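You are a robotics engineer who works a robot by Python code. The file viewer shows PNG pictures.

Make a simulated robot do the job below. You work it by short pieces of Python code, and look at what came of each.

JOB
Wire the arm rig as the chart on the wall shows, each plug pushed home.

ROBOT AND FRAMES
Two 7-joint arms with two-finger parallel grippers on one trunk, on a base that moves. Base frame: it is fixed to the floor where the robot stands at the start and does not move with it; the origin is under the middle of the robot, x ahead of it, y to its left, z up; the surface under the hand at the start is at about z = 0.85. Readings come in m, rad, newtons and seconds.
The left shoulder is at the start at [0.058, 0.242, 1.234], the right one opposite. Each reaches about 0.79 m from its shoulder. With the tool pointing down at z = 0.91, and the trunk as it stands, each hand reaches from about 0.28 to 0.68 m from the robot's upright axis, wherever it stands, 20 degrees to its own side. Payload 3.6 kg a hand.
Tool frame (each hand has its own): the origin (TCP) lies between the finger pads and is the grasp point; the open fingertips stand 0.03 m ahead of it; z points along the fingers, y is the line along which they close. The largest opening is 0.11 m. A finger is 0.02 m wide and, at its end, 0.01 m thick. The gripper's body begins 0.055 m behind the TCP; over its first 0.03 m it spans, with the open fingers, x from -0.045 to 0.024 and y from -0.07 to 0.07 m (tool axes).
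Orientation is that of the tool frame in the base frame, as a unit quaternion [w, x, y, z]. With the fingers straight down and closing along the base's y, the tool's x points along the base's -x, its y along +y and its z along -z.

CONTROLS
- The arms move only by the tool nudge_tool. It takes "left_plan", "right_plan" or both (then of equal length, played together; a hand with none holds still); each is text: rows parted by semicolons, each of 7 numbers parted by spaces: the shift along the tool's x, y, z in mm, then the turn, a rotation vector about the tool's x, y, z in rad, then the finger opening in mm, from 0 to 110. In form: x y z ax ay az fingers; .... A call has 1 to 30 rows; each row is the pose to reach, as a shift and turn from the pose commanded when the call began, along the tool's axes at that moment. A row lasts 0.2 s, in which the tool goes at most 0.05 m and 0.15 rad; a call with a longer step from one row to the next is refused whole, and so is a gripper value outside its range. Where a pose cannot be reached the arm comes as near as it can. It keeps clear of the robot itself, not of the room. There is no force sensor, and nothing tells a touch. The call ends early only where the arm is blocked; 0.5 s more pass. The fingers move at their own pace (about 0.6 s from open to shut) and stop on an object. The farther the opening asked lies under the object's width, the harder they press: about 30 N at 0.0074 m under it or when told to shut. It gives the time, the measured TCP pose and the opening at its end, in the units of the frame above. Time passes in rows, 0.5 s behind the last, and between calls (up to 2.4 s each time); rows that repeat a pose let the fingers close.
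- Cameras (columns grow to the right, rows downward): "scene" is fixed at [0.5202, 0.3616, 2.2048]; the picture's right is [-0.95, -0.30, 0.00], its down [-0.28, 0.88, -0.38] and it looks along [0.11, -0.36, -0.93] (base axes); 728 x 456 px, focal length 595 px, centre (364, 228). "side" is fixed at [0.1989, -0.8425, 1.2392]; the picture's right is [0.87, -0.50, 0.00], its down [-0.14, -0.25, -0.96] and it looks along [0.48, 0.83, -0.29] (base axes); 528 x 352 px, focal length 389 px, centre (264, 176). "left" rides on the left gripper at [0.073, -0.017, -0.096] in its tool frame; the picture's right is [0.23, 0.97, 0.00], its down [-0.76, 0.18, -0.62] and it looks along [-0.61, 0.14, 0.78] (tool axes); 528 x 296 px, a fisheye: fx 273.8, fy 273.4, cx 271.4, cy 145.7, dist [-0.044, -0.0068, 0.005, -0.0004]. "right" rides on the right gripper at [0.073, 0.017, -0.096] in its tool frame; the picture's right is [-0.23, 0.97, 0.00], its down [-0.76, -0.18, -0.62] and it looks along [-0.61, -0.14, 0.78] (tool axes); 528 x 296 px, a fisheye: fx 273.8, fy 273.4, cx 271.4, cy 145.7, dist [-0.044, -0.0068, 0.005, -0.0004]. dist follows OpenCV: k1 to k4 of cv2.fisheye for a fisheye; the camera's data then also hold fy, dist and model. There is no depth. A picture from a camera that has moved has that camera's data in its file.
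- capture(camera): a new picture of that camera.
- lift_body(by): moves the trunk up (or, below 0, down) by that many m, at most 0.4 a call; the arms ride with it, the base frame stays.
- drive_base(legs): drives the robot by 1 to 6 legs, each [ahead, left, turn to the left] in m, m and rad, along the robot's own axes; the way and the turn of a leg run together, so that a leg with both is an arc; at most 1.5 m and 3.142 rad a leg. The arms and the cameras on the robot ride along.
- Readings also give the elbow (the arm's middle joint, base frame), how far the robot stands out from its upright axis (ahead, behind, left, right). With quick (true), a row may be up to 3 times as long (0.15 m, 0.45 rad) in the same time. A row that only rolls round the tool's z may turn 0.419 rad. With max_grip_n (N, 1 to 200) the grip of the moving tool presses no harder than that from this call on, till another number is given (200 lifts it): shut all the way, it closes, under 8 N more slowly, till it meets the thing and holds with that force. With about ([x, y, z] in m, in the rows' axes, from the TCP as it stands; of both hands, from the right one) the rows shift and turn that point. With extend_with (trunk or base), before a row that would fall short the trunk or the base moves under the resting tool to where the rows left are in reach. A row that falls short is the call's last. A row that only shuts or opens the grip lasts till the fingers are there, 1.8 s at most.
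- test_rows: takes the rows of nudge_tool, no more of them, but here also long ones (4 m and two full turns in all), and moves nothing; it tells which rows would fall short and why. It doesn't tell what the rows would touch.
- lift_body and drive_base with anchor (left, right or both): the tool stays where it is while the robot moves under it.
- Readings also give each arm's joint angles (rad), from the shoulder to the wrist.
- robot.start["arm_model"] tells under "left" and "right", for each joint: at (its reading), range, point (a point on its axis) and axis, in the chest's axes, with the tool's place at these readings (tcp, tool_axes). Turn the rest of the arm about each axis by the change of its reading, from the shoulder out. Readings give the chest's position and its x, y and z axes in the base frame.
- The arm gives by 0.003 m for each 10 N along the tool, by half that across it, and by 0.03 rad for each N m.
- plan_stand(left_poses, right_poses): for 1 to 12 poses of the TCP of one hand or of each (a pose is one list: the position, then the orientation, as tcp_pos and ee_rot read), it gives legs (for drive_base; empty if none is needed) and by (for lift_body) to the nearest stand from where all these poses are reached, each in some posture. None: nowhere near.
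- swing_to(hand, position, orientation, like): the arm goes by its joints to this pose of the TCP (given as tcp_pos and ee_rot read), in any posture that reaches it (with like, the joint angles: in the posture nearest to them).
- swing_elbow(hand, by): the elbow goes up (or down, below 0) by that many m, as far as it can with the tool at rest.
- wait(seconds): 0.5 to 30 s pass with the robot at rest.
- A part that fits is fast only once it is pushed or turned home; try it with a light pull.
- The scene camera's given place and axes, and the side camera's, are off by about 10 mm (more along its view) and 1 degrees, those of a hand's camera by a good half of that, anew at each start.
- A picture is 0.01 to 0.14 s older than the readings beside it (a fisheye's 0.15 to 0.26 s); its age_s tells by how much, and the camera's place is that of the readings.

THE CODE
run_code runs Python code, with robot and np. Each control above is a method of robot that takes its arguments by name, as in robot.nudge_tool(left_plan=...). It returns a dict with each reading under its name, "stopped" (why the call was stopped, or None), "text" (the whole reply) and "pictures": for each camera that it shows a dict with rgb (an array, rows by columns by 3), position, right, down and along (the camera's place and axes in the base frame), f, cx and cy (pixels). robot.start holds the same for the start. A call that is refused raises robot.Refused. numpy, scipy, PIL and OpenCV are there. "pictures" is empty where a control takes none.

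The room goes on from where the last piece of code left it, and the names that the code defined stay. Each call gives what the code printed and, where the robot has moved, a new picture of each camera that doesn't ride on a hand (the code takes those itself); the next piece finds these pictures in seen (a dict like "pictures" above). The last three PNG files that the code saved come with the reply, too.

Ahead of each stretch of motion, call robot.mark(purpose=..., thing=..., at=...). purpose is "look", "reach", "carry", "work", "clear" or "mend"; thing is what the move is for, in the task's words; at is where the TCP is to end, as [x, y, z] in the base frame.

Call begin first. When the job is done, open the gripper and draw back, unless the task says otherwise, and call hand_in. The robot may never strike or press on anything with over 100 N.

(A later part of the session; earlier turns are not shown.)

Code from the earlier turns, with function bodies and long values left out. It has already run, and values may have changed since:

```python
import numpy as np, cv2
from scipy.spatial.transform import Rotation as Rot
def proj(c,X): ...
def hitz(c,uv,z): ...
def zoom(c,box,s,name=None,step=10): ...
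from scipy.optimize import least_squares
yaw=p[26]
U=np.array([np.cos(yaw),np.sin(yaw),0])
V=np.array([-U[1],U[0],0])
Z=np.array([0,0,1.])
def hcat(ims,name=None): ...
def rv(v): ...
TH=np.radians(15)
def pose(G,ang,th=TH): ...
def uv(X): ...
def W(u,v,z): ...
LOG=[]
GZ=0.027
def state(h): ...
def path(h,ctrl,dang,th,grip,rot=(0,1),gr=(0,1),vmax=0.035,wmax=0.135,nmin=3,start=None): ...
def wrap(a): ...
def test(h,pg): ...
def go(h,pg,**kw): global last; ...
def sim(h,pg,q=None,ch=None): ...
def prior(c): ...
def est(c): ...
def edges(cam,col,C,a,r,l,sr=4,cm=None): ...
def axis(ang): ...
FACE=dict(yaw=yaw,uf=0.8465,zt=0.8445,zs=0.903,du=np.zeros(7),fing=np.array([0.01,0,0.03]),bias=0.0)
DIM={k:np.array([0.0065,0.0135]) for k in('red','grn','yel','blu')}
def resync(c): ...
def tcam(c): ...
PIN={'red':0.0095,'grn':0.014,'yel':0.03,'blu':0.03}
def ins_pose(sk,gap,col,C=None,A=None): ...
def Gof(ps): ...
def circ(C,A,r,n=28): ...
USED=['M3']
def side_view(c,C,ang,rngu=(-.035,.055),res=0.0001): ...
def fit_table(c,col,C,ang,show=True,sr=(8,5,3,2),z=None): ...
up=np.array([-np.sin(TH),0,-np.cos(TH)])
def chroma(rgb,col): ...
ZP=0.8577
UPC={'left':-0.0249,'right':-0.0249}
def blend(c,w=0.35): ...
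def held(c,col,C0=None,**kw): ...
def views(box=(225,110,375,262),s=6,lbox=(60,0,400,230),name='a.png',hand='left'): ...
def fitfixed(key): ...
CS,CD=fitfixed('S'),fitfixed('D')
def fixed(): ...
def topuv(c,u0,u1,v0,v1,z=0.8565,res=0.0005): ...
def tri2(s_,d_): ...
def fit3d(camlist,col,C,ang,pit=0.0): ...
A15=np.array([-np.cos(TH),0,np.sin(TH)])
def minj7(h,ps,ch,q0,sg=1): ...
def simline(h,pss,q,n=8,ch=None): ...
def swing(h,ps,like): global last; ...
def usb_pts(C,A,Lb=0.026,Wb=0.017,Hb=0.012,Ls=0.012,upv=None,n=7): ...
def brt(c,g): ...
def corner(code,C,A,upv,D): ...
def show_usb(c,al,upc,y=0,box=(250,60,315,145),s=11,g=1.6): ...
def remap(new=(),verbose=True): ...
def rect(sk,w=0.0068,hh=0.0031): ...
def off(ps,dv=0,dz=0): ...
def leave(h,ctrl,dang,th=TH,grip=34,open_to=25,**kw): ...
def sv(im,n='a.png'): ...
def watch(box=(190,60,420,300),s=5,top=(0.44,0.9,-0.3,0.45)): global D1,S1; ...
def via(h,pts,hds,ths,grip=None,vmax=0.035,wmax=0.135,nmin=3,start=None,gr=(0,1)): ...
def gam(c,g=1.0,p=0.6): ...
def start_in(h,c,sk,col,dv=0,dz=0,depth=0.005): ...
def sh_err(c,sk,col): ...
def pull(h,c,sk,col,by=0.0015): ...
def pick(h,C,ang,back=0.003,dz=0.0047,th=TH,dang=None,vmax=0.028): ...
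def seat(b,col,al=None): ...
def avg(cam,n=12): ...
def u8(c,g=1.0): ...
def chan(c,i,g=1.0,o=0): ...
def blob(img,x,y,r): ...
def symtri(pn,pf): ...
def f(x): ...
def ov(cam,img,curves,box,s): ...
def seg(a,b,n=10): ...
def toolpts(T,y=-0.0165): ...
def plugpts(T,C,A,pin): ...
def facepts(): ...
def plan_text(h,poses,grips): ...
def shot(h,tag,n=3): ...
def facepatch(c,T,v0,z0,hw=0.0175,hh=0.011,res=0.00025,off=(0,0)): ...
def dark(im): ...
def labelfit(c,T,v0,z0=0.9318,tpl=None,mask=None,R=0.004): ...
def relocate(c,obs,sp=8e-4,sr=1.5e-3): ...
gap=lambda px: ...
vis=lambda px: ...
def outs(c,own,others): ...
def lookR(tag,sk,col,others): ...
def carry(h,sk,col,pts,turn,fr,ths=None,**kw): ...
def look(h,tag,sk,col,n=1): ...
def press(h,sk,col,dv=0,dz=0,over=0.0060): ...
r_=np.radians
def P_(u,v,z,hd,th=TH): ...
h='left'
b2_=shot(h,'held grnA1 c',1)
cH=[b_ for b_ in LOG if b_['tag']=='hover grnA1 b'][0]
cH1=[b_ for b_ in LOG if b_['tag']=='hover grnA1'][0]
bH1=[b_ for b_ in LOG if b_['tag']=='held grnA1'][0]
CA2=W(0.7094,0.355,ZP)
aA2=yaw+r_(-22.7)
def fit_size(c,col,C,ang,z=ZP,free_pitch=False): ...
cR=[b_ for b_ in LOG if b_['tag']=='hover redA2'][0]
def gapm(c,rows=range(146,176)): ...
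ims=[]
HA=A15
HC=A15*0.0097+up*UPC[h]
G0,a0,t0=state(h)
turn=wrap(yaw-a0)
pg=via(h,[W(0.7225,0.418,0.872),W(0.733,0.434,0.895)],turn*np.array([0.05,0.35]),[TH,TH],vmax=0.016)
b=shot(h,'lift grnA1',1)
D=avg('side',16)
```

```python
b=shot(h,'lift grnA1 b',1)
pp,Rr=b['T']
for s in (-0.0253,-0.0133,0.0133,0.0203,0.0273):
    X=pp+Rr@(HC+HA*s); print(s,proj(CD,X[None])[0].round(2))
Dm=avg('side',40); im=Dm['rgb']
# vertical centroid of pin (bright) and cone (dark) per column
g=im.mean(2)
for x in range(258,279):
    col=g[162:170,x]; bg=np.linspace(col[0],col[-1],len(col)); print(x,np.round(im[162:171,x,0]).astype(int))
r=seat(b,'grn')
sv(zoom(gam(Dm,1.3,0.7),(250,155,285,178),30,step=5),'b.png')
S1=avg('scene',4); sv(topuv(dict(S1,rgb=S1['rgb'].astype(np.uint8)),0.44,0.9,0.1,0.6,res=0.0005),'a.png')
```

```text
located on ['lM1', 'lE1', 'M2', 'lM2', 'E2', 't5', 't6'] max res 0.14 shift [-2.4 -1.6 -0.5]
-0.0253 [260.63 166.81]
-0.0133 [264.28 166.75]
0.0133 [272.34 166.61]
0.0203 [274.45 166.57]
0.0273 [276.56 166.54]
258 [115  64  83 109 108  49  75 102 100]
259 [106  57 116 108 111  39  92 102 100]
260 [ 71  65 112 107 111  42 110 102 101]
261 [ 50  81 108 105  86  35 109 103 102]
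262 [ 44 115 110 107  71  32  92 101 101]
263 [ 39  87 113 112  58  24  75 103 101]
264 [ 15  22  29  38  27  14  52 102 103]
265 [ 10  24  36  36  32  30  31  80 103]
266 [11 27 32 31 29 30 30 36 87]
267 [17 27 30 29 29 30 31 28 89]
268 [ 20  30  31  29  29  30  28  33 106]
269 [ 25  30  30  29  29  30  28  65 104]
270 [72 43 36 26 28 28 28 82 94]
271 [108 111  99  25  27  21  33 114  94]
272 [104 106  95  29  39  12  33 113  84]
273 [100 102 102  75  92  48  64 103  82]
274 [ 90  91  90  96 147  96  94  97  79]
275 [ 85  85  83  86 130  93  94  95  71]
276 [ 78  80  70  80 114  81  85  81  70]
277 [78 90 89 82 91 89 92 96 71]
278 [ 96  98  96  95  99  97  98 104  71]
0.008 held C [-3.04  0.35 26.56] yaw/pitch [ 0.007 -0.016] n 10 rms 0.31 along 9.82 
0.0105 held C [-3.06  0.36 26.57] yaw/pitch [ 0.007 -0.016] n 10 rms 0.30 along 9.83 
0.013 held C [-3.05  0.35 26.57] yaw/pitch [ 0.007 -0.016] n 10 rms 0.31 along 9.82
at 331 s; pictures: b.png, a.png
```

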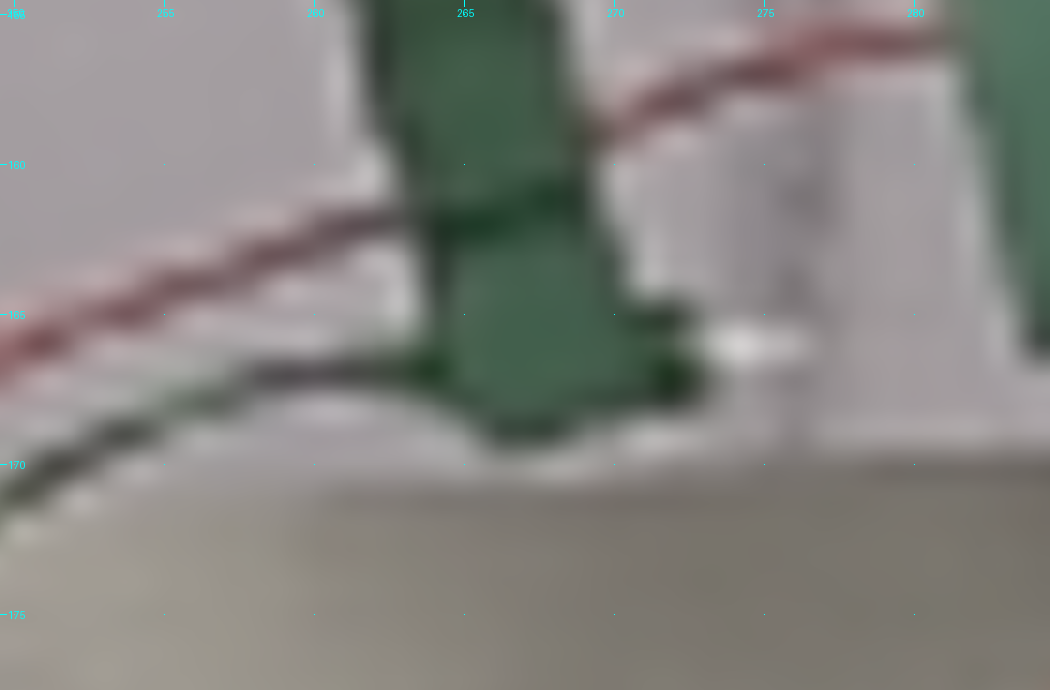

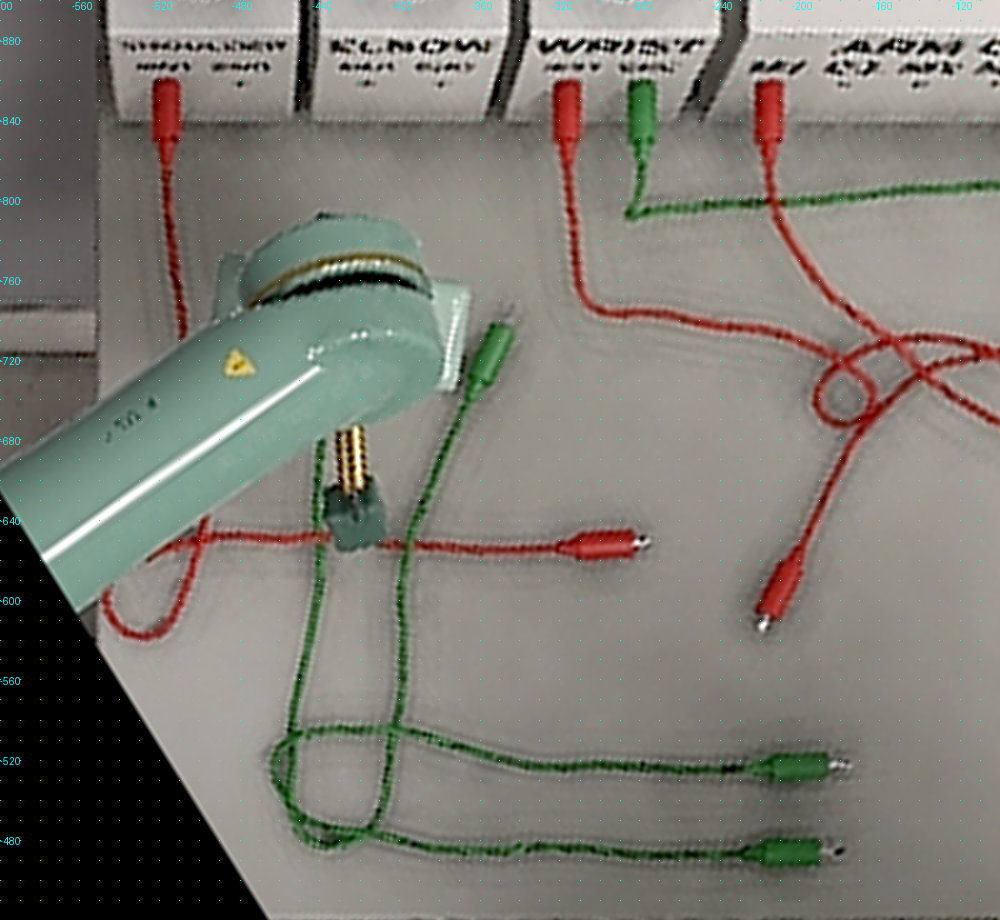

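```python
from scipy.ndimage import map_coordinates as mc
def feats(c):
    rgb=c['rgb'].astype(float); G_=rgb[...,1]; R_=rgb[...,0]
    ys=np.arange(126,144,0.05); p=np.mean([mc(R_,[ys,np.full_like(ys,x)],order=1) for x in (271,272,273)],0)
    lo=p[:60].mean(); hi=p[-60:].mean(); yf=ys[np.argmax(p>(lo+hi)/2)]
    ys=np.arange(77,92,0.05); p=np.mean([mc(G_,[ys+dy,np.full_like(ys,x)],order=3) for x,dy in ((283,-0.9),(284,-0.3),(285,0))],0)
    yr=ys[np.argmin(p-np.linspace(p[0],p[-1],len(p)))]
    ys=np.arange(95,110,0.05); p=np.mean([mc(G_,[ys+dy,np.full_like(ys,x)],order=3) for x,dy in ((279,-0.3),(280,0),(281,0.1),(282,0.2))],0)
    yb=ys[np.argmin(p-np.linspace(p[0],p[-1],len(p)))]
    return round(yr,2),round(yb,2),round(yf,2),round(yf-yr,2)
sel=[b_ for b_ in LOG if b_['hand']=='left' and b_['tag'] in('grip g1','pre E3','grip g2','pre WE','held grnA1','held grnA1 c','lift grnA1 b')]
for b_ in sel: print(b_['tag'],feats(b_))
sv(hcat([zoom(gam(b_,1.8,0.5),(260,70,300,146),5) for b_ in sel]),'a.png')
# model sensitivities
cam=est(b); pp,Rr=b['T']
def model(al,dh,pt):
    A=A15*np.cos(pt)+up*np.sin(pt); u2=up*np.cos(pt)-A15*np.sin(pt); Cc=A15*al+up*(UPC['left']+dh)
    P3=[Cc-A*0.0253+u2*0.0029,Cc-A*0.0133+u2*0.0045,Cc+A*0.0133+u2*0.0066,Cc+A*0.0273]
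    return proj(cam,np.array([pp+Rr@x for x in P3]))[:,1]
for a_ in [(0.0092,0,0),(0.0125,0,0),(0.0092,0.001,0),(0.0092,0.00053,r_(2.3))]: print(a_,model(*a_).round(2))
```

```text
grip g1 (np.float64(86.65), np.float64(104.4), np.float64(138.35), np.float64(51.7))
pre E3 (np.float64(83.75), np.float64(102.95), np.float64(137.7), np.float64(53.95))
grip g2 (np.float64(83.05), np.float64(103.45), np.float64(137.9), np.float64(54.85))
pre WE (np.float64(83.7), np.float64(102.1), np.float64(137.95), np.float64(54.25))
held grnA1 (np.float64(77.7), np.float64(100.05), np.float64(135.4), np.float64(57.7))
held grnA1 c (np.float64(77.75), np.float64(99.85), np.float64(136.7), np.float64(58.95))
lift grnA1 b (np.float64(78.5), np.float64(100.0), np.float64(136.65), np.float64(58.15))
(0.0092, 0, 0) [ 81.31 100.23 134.18 139.21]
(0.0125, 0, 0) [ 86.11 104.54 137.5  142.18]
(0.0092, 0.001, 0) [ 82.62 101.59 135.52 140.45]
(0.0092, 0.00053, np.float64(0.04014257279586958)) [ 80.54 100.   135.32 141.22]
at 331 s; pictures: a.png
```

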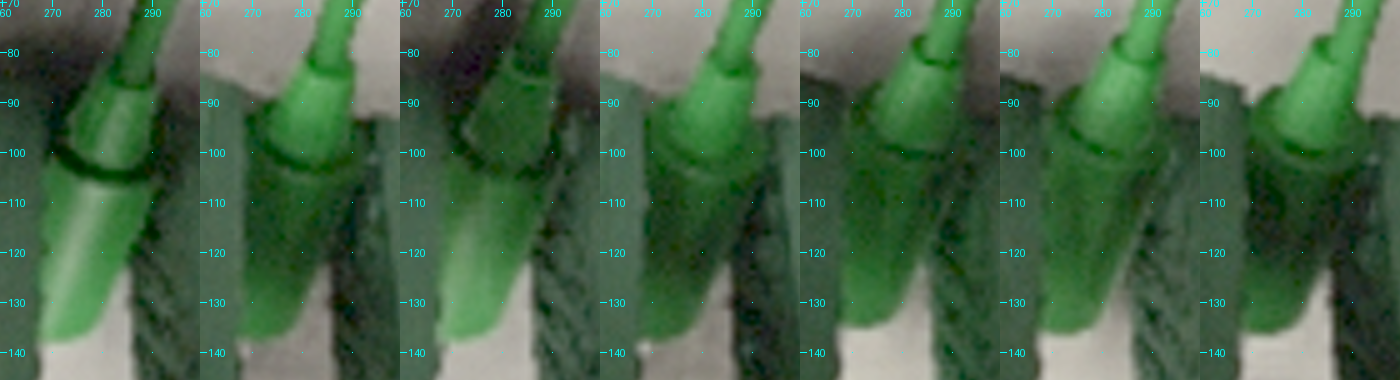

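```python
pt=r_(1.2); HA=A15*np.cos(pt)+up*np.sin(pt); HC=A15*0.0101+up*(UPC[h]+0.0002)
G0,a0,t0=state(h); turn=wrap(yaw-a0)
th1=TH-pt
ps=ins_pose('SE',PIN['grn']+0.007,'grn'); p1=(ps[0]-U*0.006,ps[1])
pg=via(h,[W(0.756,0.466,0.911),Gof(p1)],turn*np.array([0.75,1]),[th1,th1],vmax=0.022)
pg=(pg[0]+[(ps[0]-U*0.002,ps[1]),ps],pg[1]+[0,0])
print(np.degrees(Rot.from_matrix(pg[0][-3][1].T@ps[1]).magnitude()))
go(h,pg)
c=look(h,'pre SE','SE','grn'); print(feats(c))
print({k:v.round(2) for k,v in c['rlm'].items()})
sv(zoom(gam(c,1.3,0.6),(180,60,340,200),6),'c.png')
watch(box=(160,120,340,240),s=6,top=(0.44,0.9,0.0,0.65))
```

```text
1.1315195835586605e-14
t 332.8 stopped None err uvz mm [-0.5 -0.1  0.1] grip 0.0123 q [1.52, 0.887, -1.688, 1.494, 1.705, -1.342, 1.056]
located on ['EM', 'EE', 'lWE'] max res 0.92 shift [-1.3  0.3 -0.1]
shoulder-socket uvz mm [-22.22   0.29   0.78] tip [-8.22  0.26  0.76] axis [ 1.    -0.002 -0.001] | vs cmd [-1.2  0.1  0.8]
(np.float64(77.95), np.float64(99.95), np.float64(136.55), np.float64(58.6))
{'EM': array([0.05, 0.02]), 'EE': array([0.01, 0.05]), 'lWE': array([-0.92, -0.13])}
at 333 s; pictures: scene, side, c.png, b.png, a.png
```

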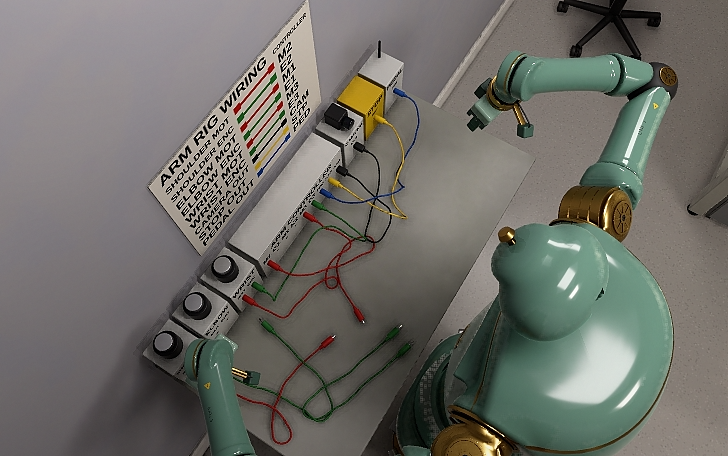

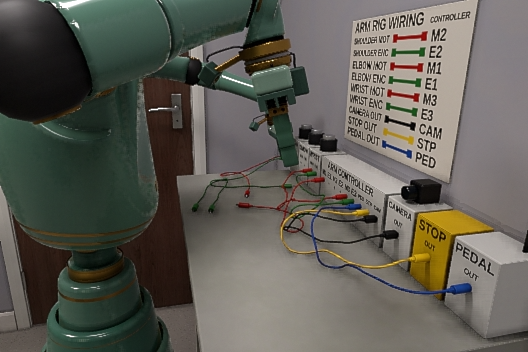

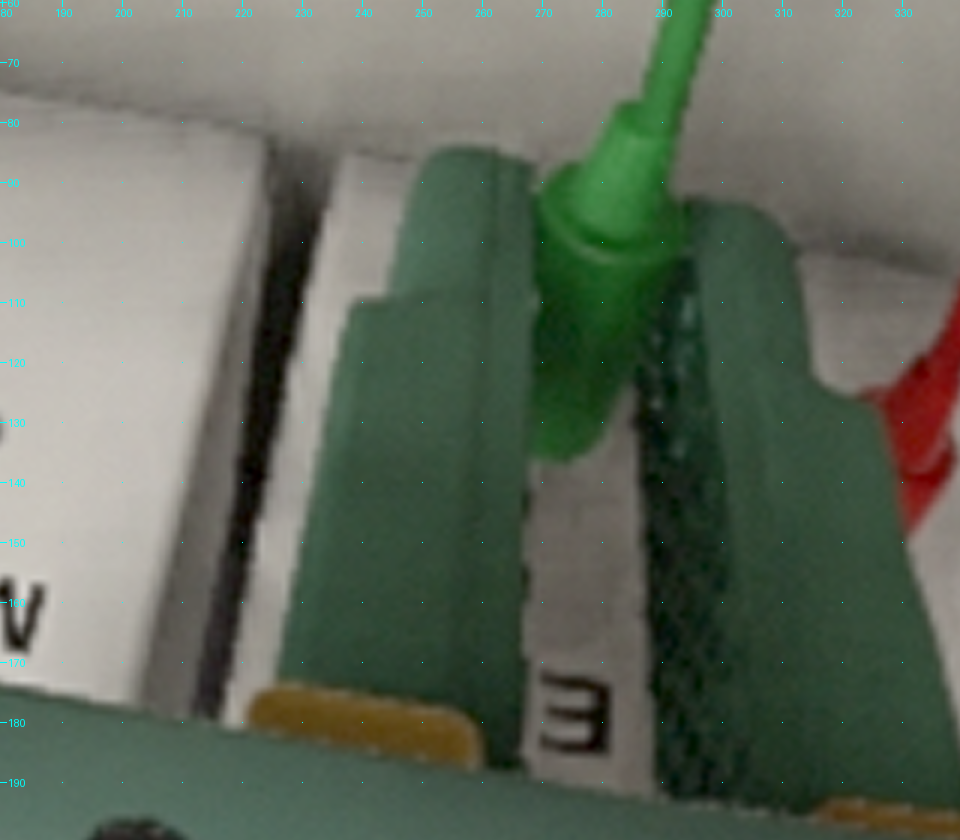

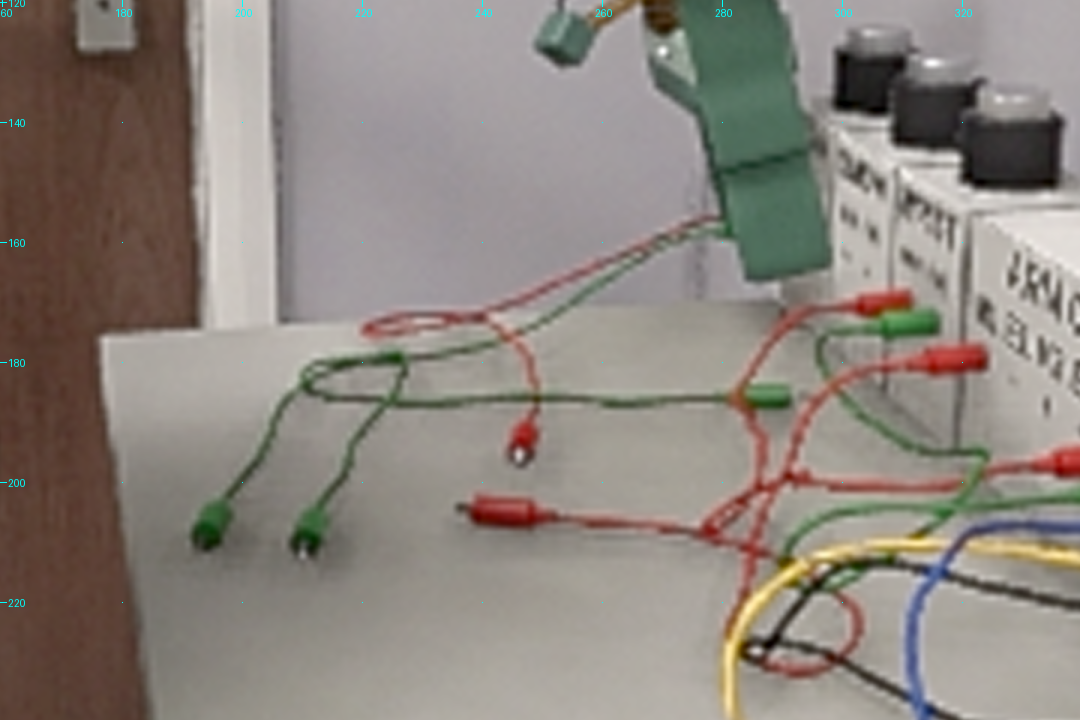

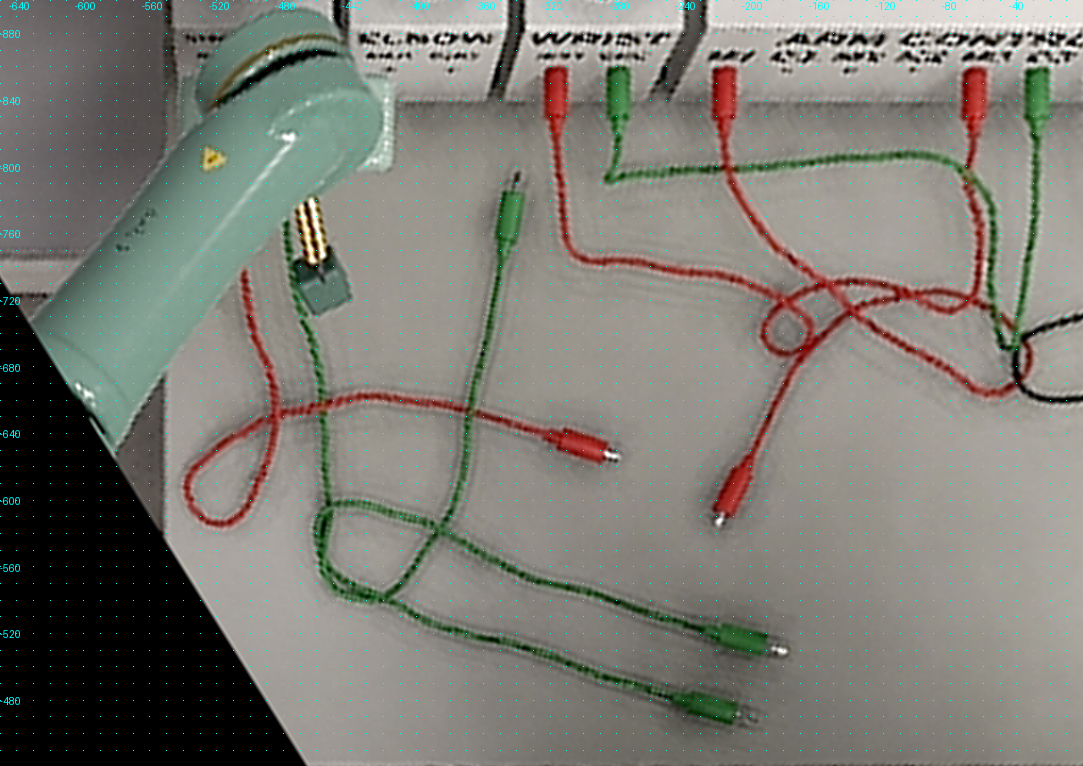

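```python
c=start_in(h,c,'SE','grn',dz=-0.0002,depth=0.005); print(feats(c))
print({k:v.round(2) for k,v in c['rlm'].items()})
sv(zoom(gam(c,1.3,0.6),(180,60,340,200),6),'a.png')
```

```text
t 334.0 stopped None err uvz mm [ 0.8 -1.2 -1.2] grip 0.0123 q [1.511, 0.85, -1.676, 1.424, 1.724, -1.335, 1.016]
located on ['EM', 'EE'] max res 0.19 shift [-1.5  0.9 -0.8]
shoulder-socket uvz mm [-10.14  -0.22  -1.83] tip [ 3.86 -0.23 -1.87] axis [ 1.    -0.001 -0.003] | vs cmd [-1.1 -0.1 -1.6]
(np.float64(77.85), np.float64(100.0), np.float64(137.05), np.float64(59.2))
{'EM': array([0.19, 0.07]), 'EE': array([-0.15, -0.13])}
at 334 s; pictures: scene, side, a.png
```

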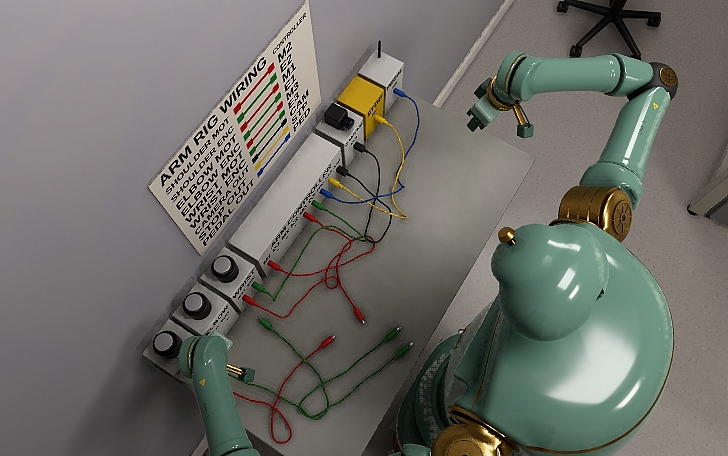

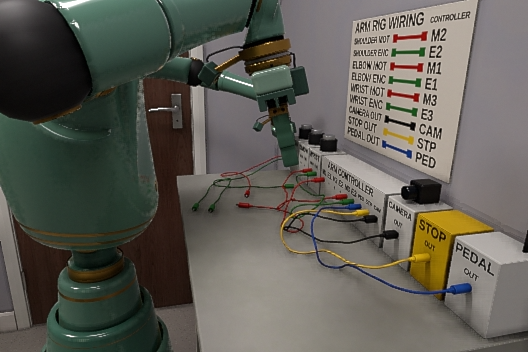

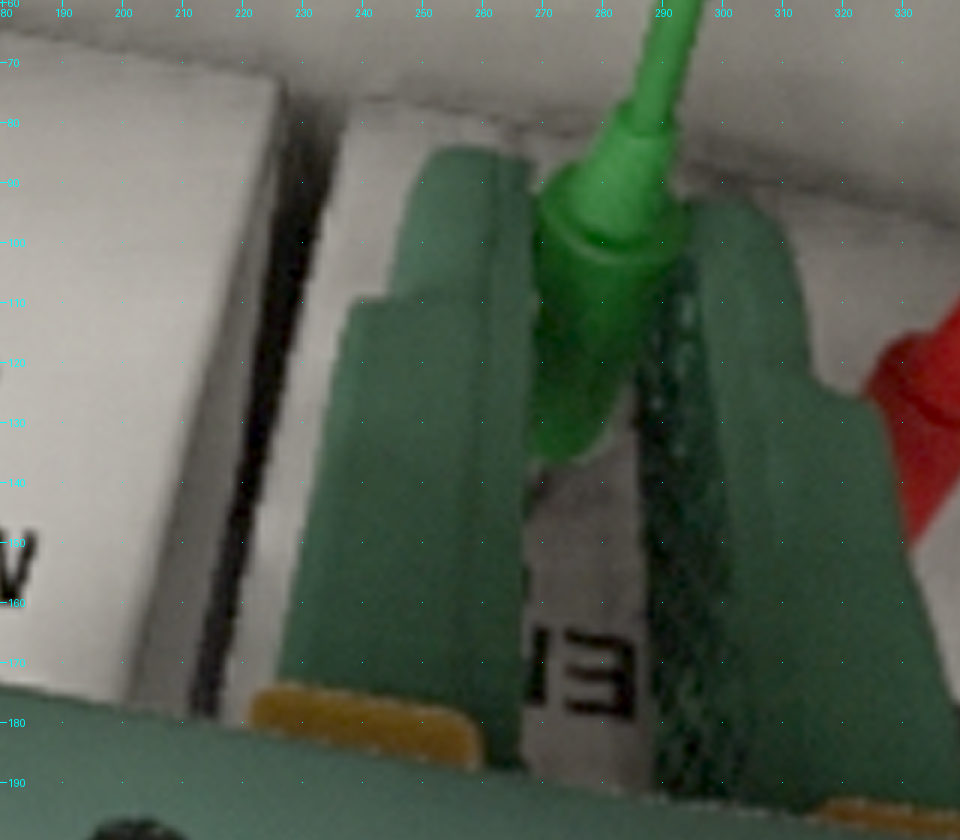

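```python
c1=press(h,'SE','grn',dz=-0.0009); print(feats(c1),{k:v.round(2) for k,v in c1['rlm'].items()})
e=sh_err(c1,'SE','grn')[0]
ims=[zoom(gam(c1,1.5,0.6),(230,70,350,170),5)]
if abs(e)<0.9:
    c2=pull(h,c1,'SE','grn'); ims.append(zoom(gam(c2,1.5,0.6),(230,70,350,170),5)); print(feats(c2))
sv(hcat(ims),'c.png')
watch(box=(160,120,340,240),s=6,top=(0.44,0.9,0.1,0.6))
```

```text
t 335.3 stopped None err uvz mm [-5.5 -1.2 -0. ] grip 0.0123 q [1.508, 0.81, -1.665, 1.347, 1.751, -1.344, 0.972]
located on ['EM', 'EE'] max res 0.05 shift [ 0.   1.  -0.1]
shoulder-socket uvz mm [ 0.73  0.13 -1.02] tip [14.73  0.11 -1.15] axis [ 1.    -0.001 -0.01 ] | vs cmd [-5.   0.2  0.1]
(np.float64(77.55), np.float64(99.95), np.float64(137.9), np.float64(60.35)) {'EM': array([0.05, 0.03]), 'EE': array([-0.02, -0.02])}
t 336.0 stopped None err uvz mm [ 0.9 -1.3 -0.2] grip 0.0123 q [1.508, 0.824, -1.665, 1.372, 1.735, -1.34, 0.99]
located on ['EM', 'EE'] max res 0.10 shift [-0.2  0.9  0.1]
shoulder-socket uvz mm [ 0.63  0.1  -0.93] tip [14.63  0.11 -0.98] axis [ 1.     0.001 -0.004] | vs cmd [1.3 0.  0.1]
(np.float64(77.55), np.float64(99.95), np.float64(137.95), np.float64(60.4))
at 336 s; pictures: scene, side, c.png, b.png, a.png
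```

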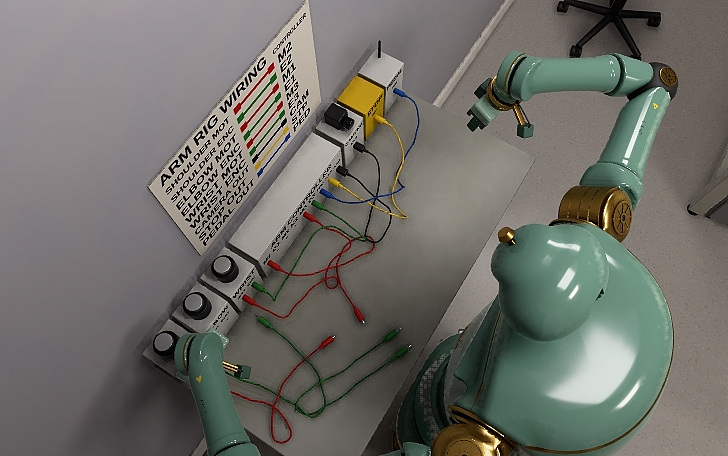

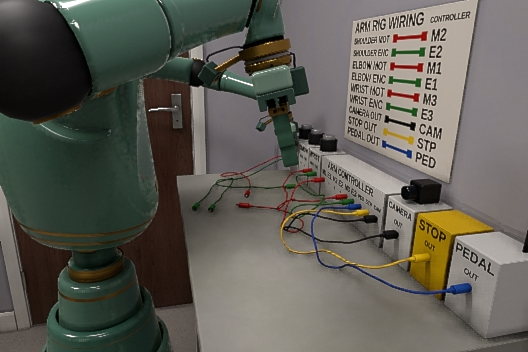

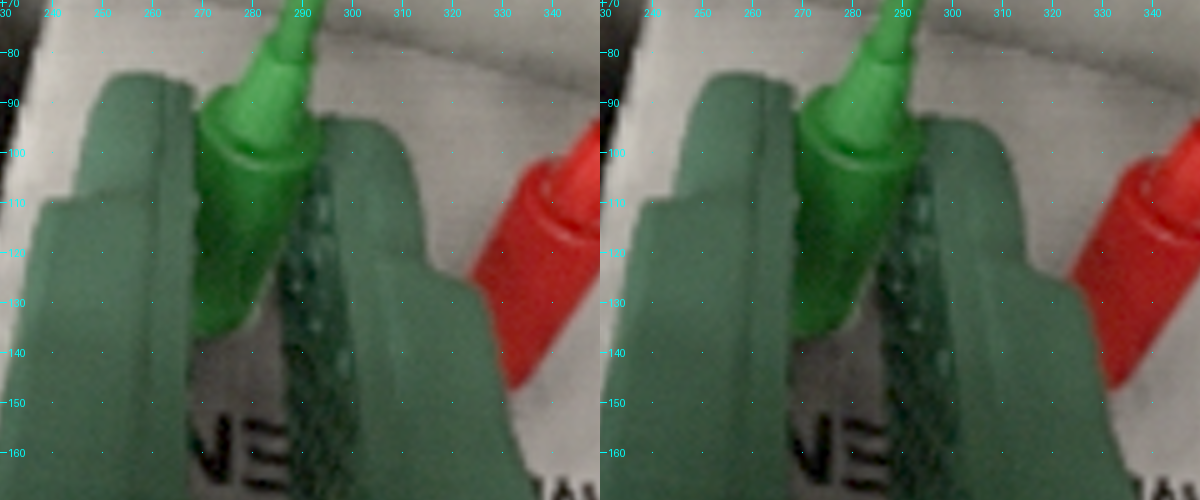

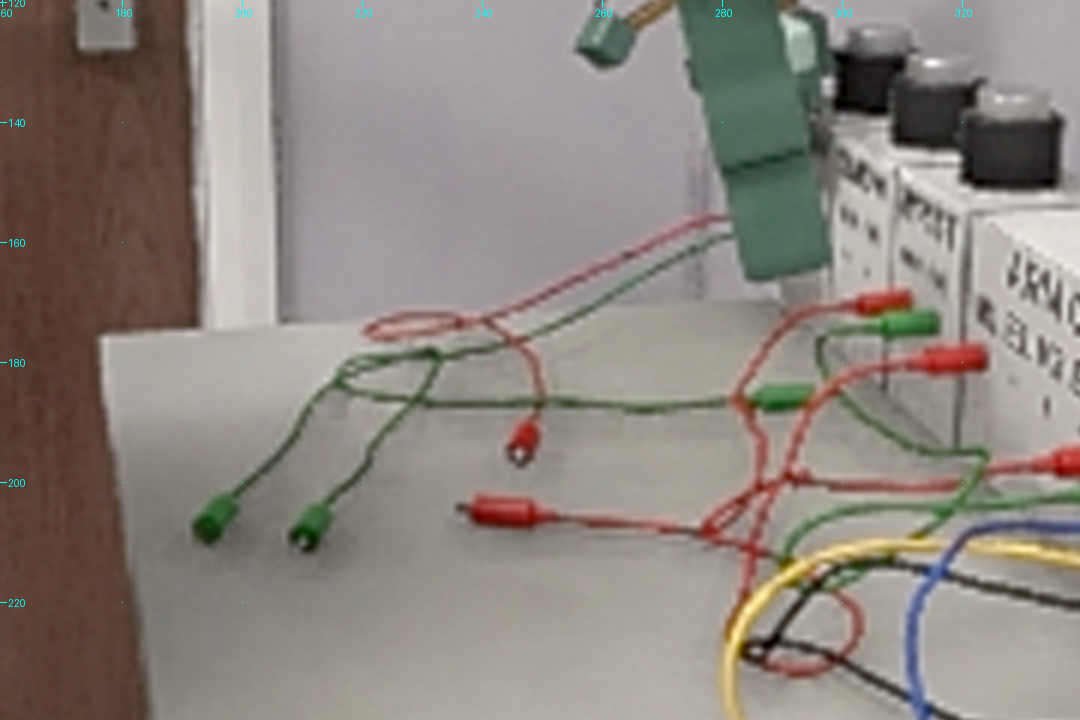

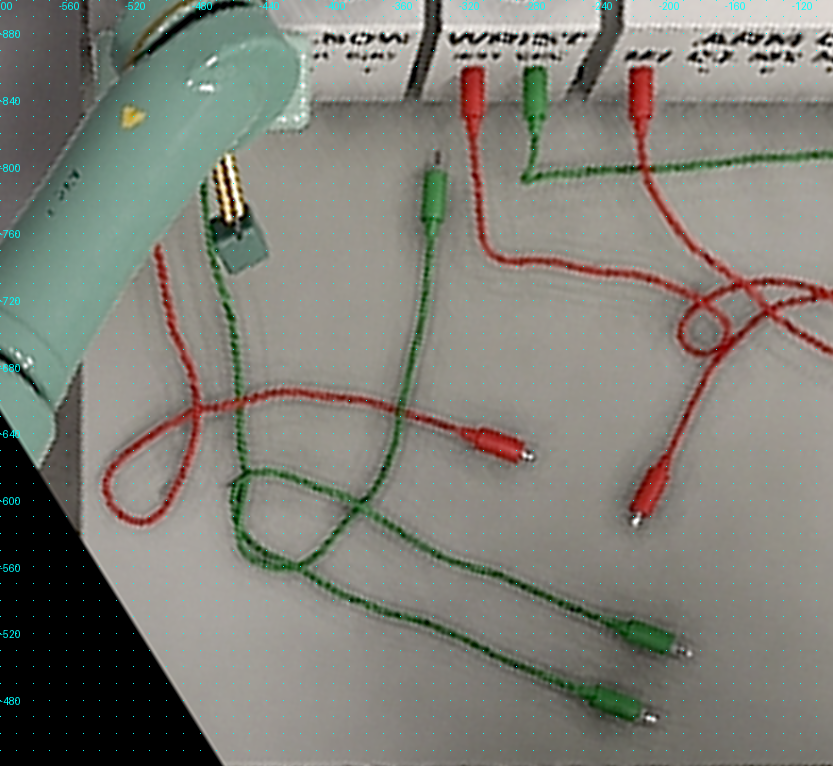

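```python
USED.append('SE')
C=W(0.784,0.3405,ZP); ang=yaw+r_(-3)
G0,a0,t0=state(h)
pg=leave(h,[W(0.765,0.37,1.02),W(0.752,0.346,0.935)],wrap(ang-a0),TH,23)
sim(h,pg); test(h,pg); print([tuple(float(x) for x in uv(Gof(p)).round(3)) for p in pg[0]])
robot.mark(purpose='clear',thing='green plug in SHOULDER ENC',at=[float(x) for x in pg[0][-1][0]])
go(h,pg)
last=robot.wait(seconds=0.5)
c=shot(h,'hover grnA2',1)
C,ang,im=fit_table(c,'grn',C,ang,z=ZP)
sv(im,'a.png'); sv(zoom(gam(c,1.2,0.7),(0,0,528,296),2.4,step=20),'b.png')
```

```text
sim end q [ 1.6   0.74 -1.74  1.81  1.65 -1.47  1.52] min margin 0.70 err 0.0000 elbow [0.54 0.58 1.21]
11 rows: every row is in reach
[(0.824, 0.48, 0.908), (0.824, 0.48, 0.908), (0.821, 0.48, 0.915), (0.815, 0.476, 0.938), (0.804, 0.461, 0.964), (0.792, 0.438, 0.981), (0.78, 0.41, 0.988), (0.768, 0.382, 0.982), (0.758, 0.359, 0.963), (0.753, 0.348, 0.942), (0.752, 0.346, 0.935)]
t 338.8 stopped None err uvz mm [ 0.9 -1.7 -0.3] grip 0.0234 q [1.593, 0.74, -1.742, 1.812, 1.637, -1.464, 1.524]
located on ['E1', 'lE1', 'M2', 'lM2', 'E2', 'lE2', 'lM3', 't3', 't4', 't5'] max res 0.22 shift [-0.5  0.1  0.5]
plug uv [0.7807 0.3395 0.8577] heading -4.1 moved [-3.3 -1.   0. ] n 36 rms 0.26
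at 339 s; pictures: scene, side, a.png, b.png
```

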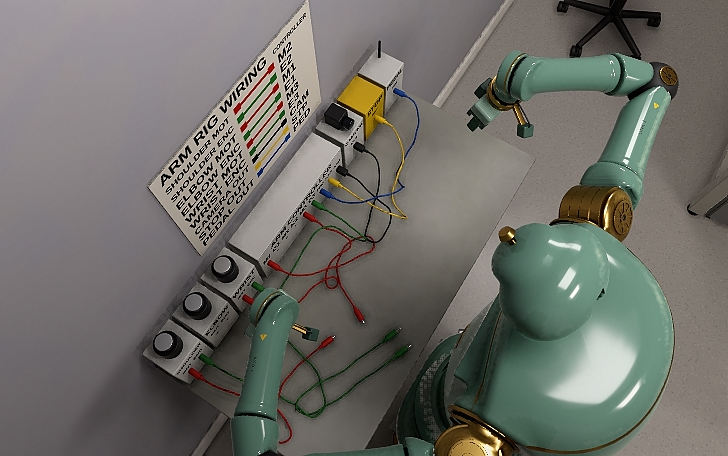

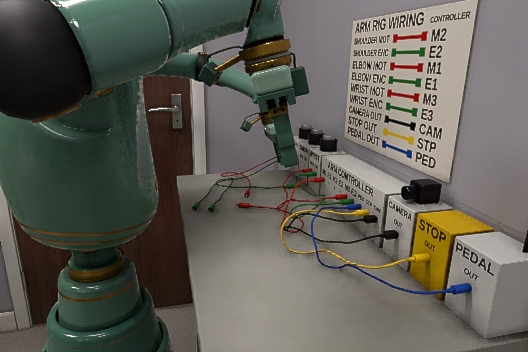

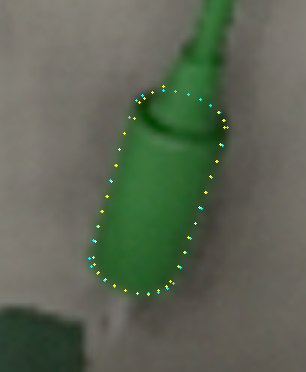

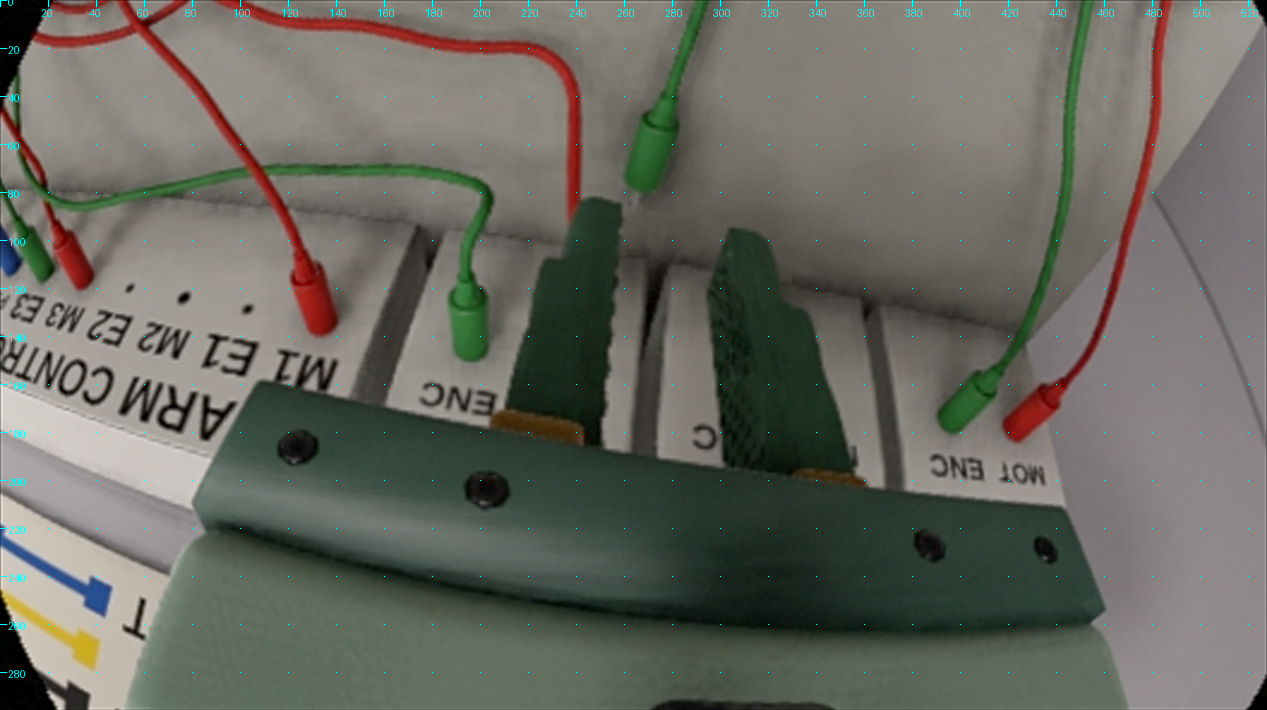

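```python
def curve3(c1,pts1,c2,pts2):
    P2=np.array(pts2,float); t=np.linspace(0,len(P2)-1,200); P2=np.c_[np.interp(t,range(len(P2)),P2[:,0]),np.interp(t,range(len(P2)),P2[:,1])]
    for p_ in pts1:
        zs=np.linspace(0.848,0.93,165); X=np.array([hitz(c1,np.array(p_,float),z) for z in zs]); q=proj(c2,X)
        d=np.linalg.norm(q[:,None]-P2[None],axis=2).min(1); i=d.argmin(); print(p_,uv(X[i]).round(4),round(d[i],2))
curve3(est(c),[(238,90),(238.5,75),(239,60),(238.5,45),(237,34),(230,24),(215,20)],est(cH),[(166.7,150),(160,138),(155,125),(152.5,110),(151.5,96),(151,85),(149,77),(145,71),(139.6,68),(125,69),(110,71)])
```

```text
(238, 90) [0.7771 0.3186 0.901 ] 0.15
(238.5, 75) [0.7678 0.3173 0.8955] 0.14
(239, 60) [0.7602 0.3157 0.888 ] 0.16
(238.5, 45) [0.7536 0.3132 0.879 ] 0.25
(237, 34) [0.7478 0.3106 0.8735] 0.07
(230, 24) [0.7418 0.3044 0.8705] 0.09
(215, 20) [0.7388 0.2937 0.8725] 0.05
at 339 s; pictures: none, as the robot has not moved
```

```python
robot.mark(purpose='reach',thing='green plug',at=[float(x) for x in pose(C,ang)[0]])
blend(c); resync(c)
G0,a0,t0=state(h); G=np.array([C[0],C[1],FACE['zt']+0.0045])-axis(ang)*0.002+V*0.003
ps,gs=path(h,[G+Z*0.055-U*0.020+V*0.002,G+Z*0.025-U*0.010+V*0.001,G+Z*0.004-U*0.001],wrap(ang-a0),TH,23,rot=(0,0.6),vmax=0.024,nmin=4)
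pe=pose(G,ang,TH); go(h,(ps+[pe,pe],gs+[23,0]))
b=shot(h,'held grnA2',1)
r=seat(b,'grn'); print(feats(b))
p0,R0=prior(b); print(uv(p0+GZ*R0[:,2]).round(4),b['grip'])
sv(hcat([zoom(gam(x_,1.8,0.55),(255,65,305,145),7) for x_ in (bH1,b2_,b)]),'a.png'); sv(zoom(gam(b,1.4,0.6),(120,20,400,220),4.5),'b.png')
```

```text
t 342.0 stopped None err uvz mm [-0.   0.7  0.1] grip 0.0127 q [1.454, 0.639, -1.772, 1.576, 1.503, -1.281, 1.37]
located on ['E1', 'lE1', 'M2', 'lM2', 'E2', 't6'] max res 0.37 shift [-0.2  0.2  0.5]
0.008 held C [-3.23  0.2  26.63] yaw/pitch [ 0.013 -0.008] n 14 rms 0.40 along 10.01 
0.0105 held C [-3.2   0.18 26.62] yaw/pitch [ 0.014 -0.009] n 14 rms 0.40 along 9.98 
0.013 held C [-3.23  0.14 26.63] yaw/pitch [ 0.016 -0.009] n 14 rms 0.39 along 10.01 
(np.float64(77.8), np.float64(99.5), np.float64(134.4), np.float64(56.6))
[0.7797 0.3431 0.8555] 0.0127
at 342 s; pictures: scene, side, a.png, b.png
```

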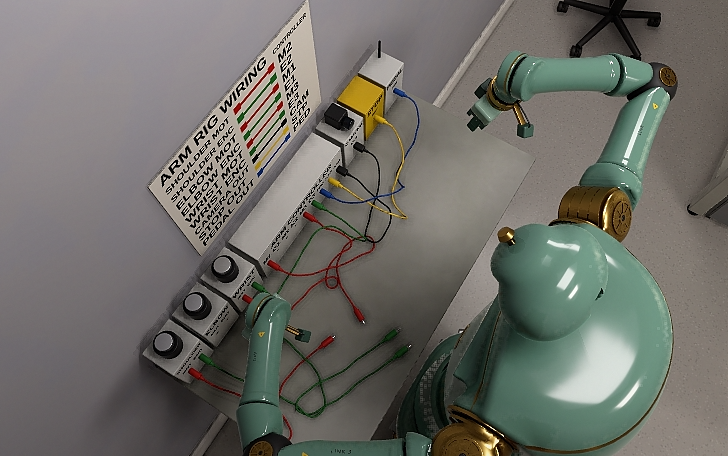

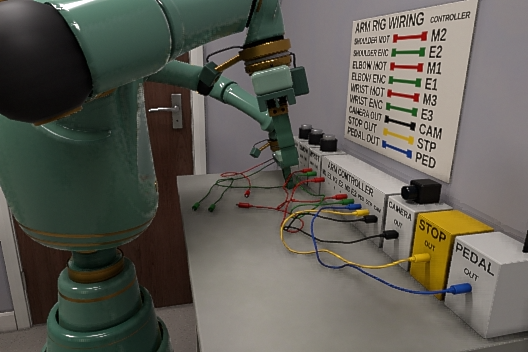

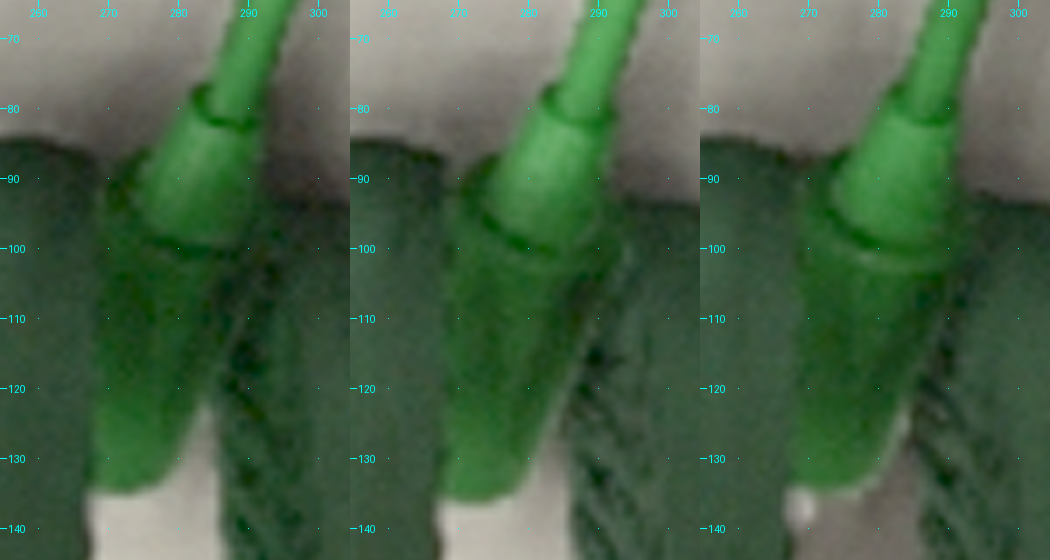

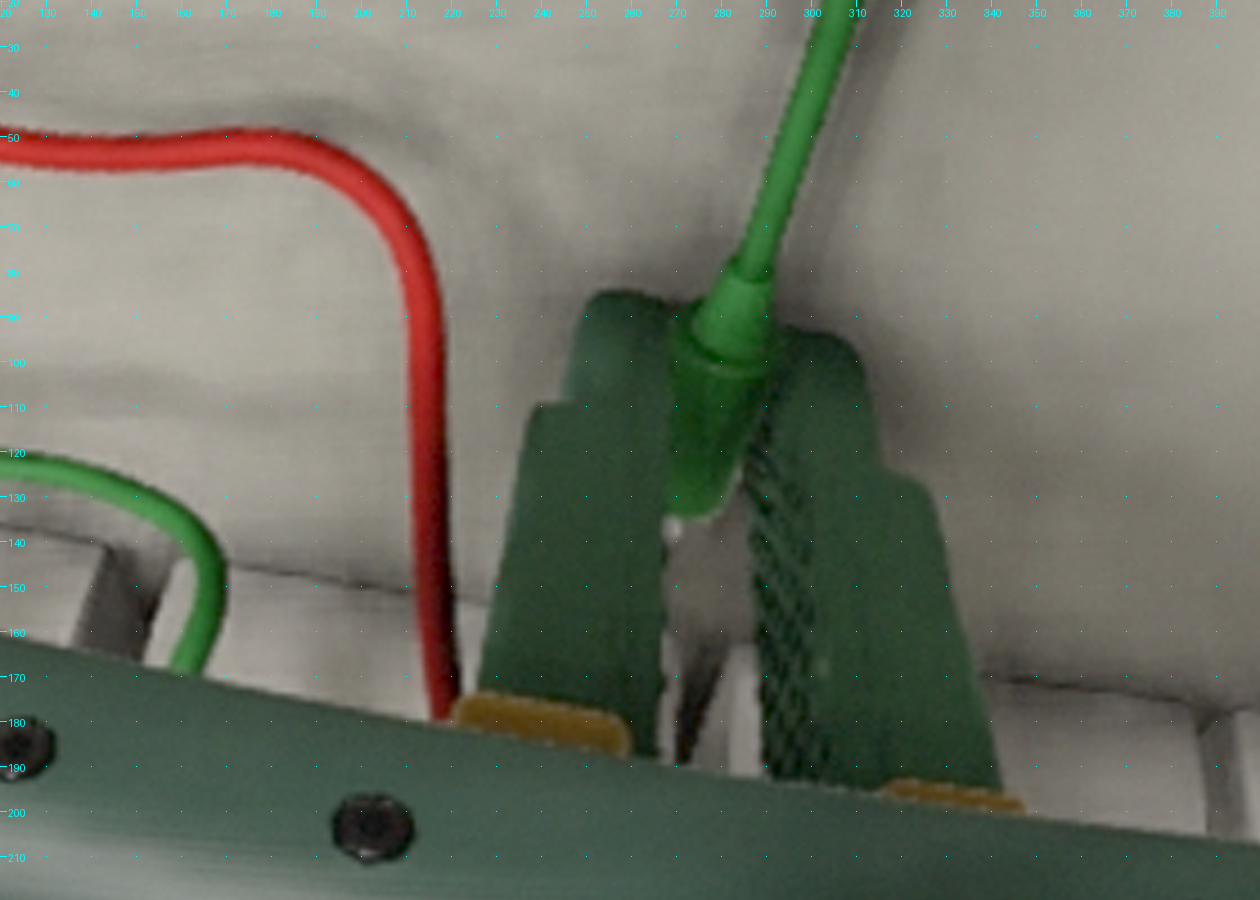

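```python
HA=A15; HC=A15*0.0090+up*UPC[h]
G0,a0,t0=state(h); turn=wrap(yaw-a0)
pts=[W(0.770,0.346,0.885),W(0.742,0.335,0.955),W(0.738,0.25,0.985),W(0.752,0.155,0.955)]
pg=carry(h,'E2','grn',pts,turn,[0,-1.5,-4,-2],vmax=0.026)
print([tuple(float(x) for x in uv(Gof(p)).round(3)) for p in pg[0]])
go(h,pg)
c=look(h,'pre E2','E2','grn'); print(feats(c))
print({k:v.round(2) for k,v in c['rlm'].items()})
sv(zoom(gam(c,1.2,0.7),(0,0,528,296),2.4,step=20),'c.png')
watch(box=(160,120,340,240),s=6,top=(0.44,0.9,0.0,0.6))
```

```text
19 rows; lowest 0.861
sim end q [ 1.54 -0.02 -1.74  1.08  1.71 -1.48  1.62] min margin 0.38 err 0.0000 elbow [0.6  0.36 1.18]
19 rows: every row is in reach
[(0.777, 0.343, 0.861), (0.772, 0.345, 0.879), (0.763, 0.347, 0.903), (0.753, 0.346, 0.926), (0.744, 0.339, 0.949), (0.738, 0.322, 0.967), (0.737, 0.299, 0.978), (0.737, 0.274, 0.984), (0.738, 0.249, 0.985), (0.739, 0.223, 0.982), (0.741, 0.199, 0.977), (0.744, 0.176, 0.967), (0.752, 0.155, 0.955), (0.765, 0.139, 0.94), (0.781, 0.128, 0.925), (0.793, 0.121, 0.913), (0.798, 0.118, 0.909), (0.802, 0.118, 0.909), (0.804, 0.118, 0.909)]
t 346.1 stopped None err uvz mm [ 1.6  1.  -1.5] grip 0.0127 q [1.538, -0.03, -1.745, 1.063, 1.712, -1.484, 1.607]
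located on ['EM', 'EE', 'E1', 'lSTP', 'lCAM', 't0'] max res 0.05 shift [-1.3  0.1 -0.5]
shoulder-socket uvz mm [-20.47   0.61  -1.94] tip [-6.47  0.62 -1.98] axis [ 1.     0.001 -0.003] | vs cmd [ 0.6  0.5 -1.9]
(np.float64(78.05), np.float64(99.65), np.float64(134.65), np.float64(56.6))
{'EM': array([ 0.01, -0.04]), 'EE': array([ 0.  , -0.05]), 'E1': array([0.02, 0.03]), 'lSTP': array([-0.04, -0.02]), 'lCAM': array([-0.02, -0.03]), 't0': array([0.03, 0.03])}
at 346 s; pictures: scene, side, c.png, b.png, a.png
```

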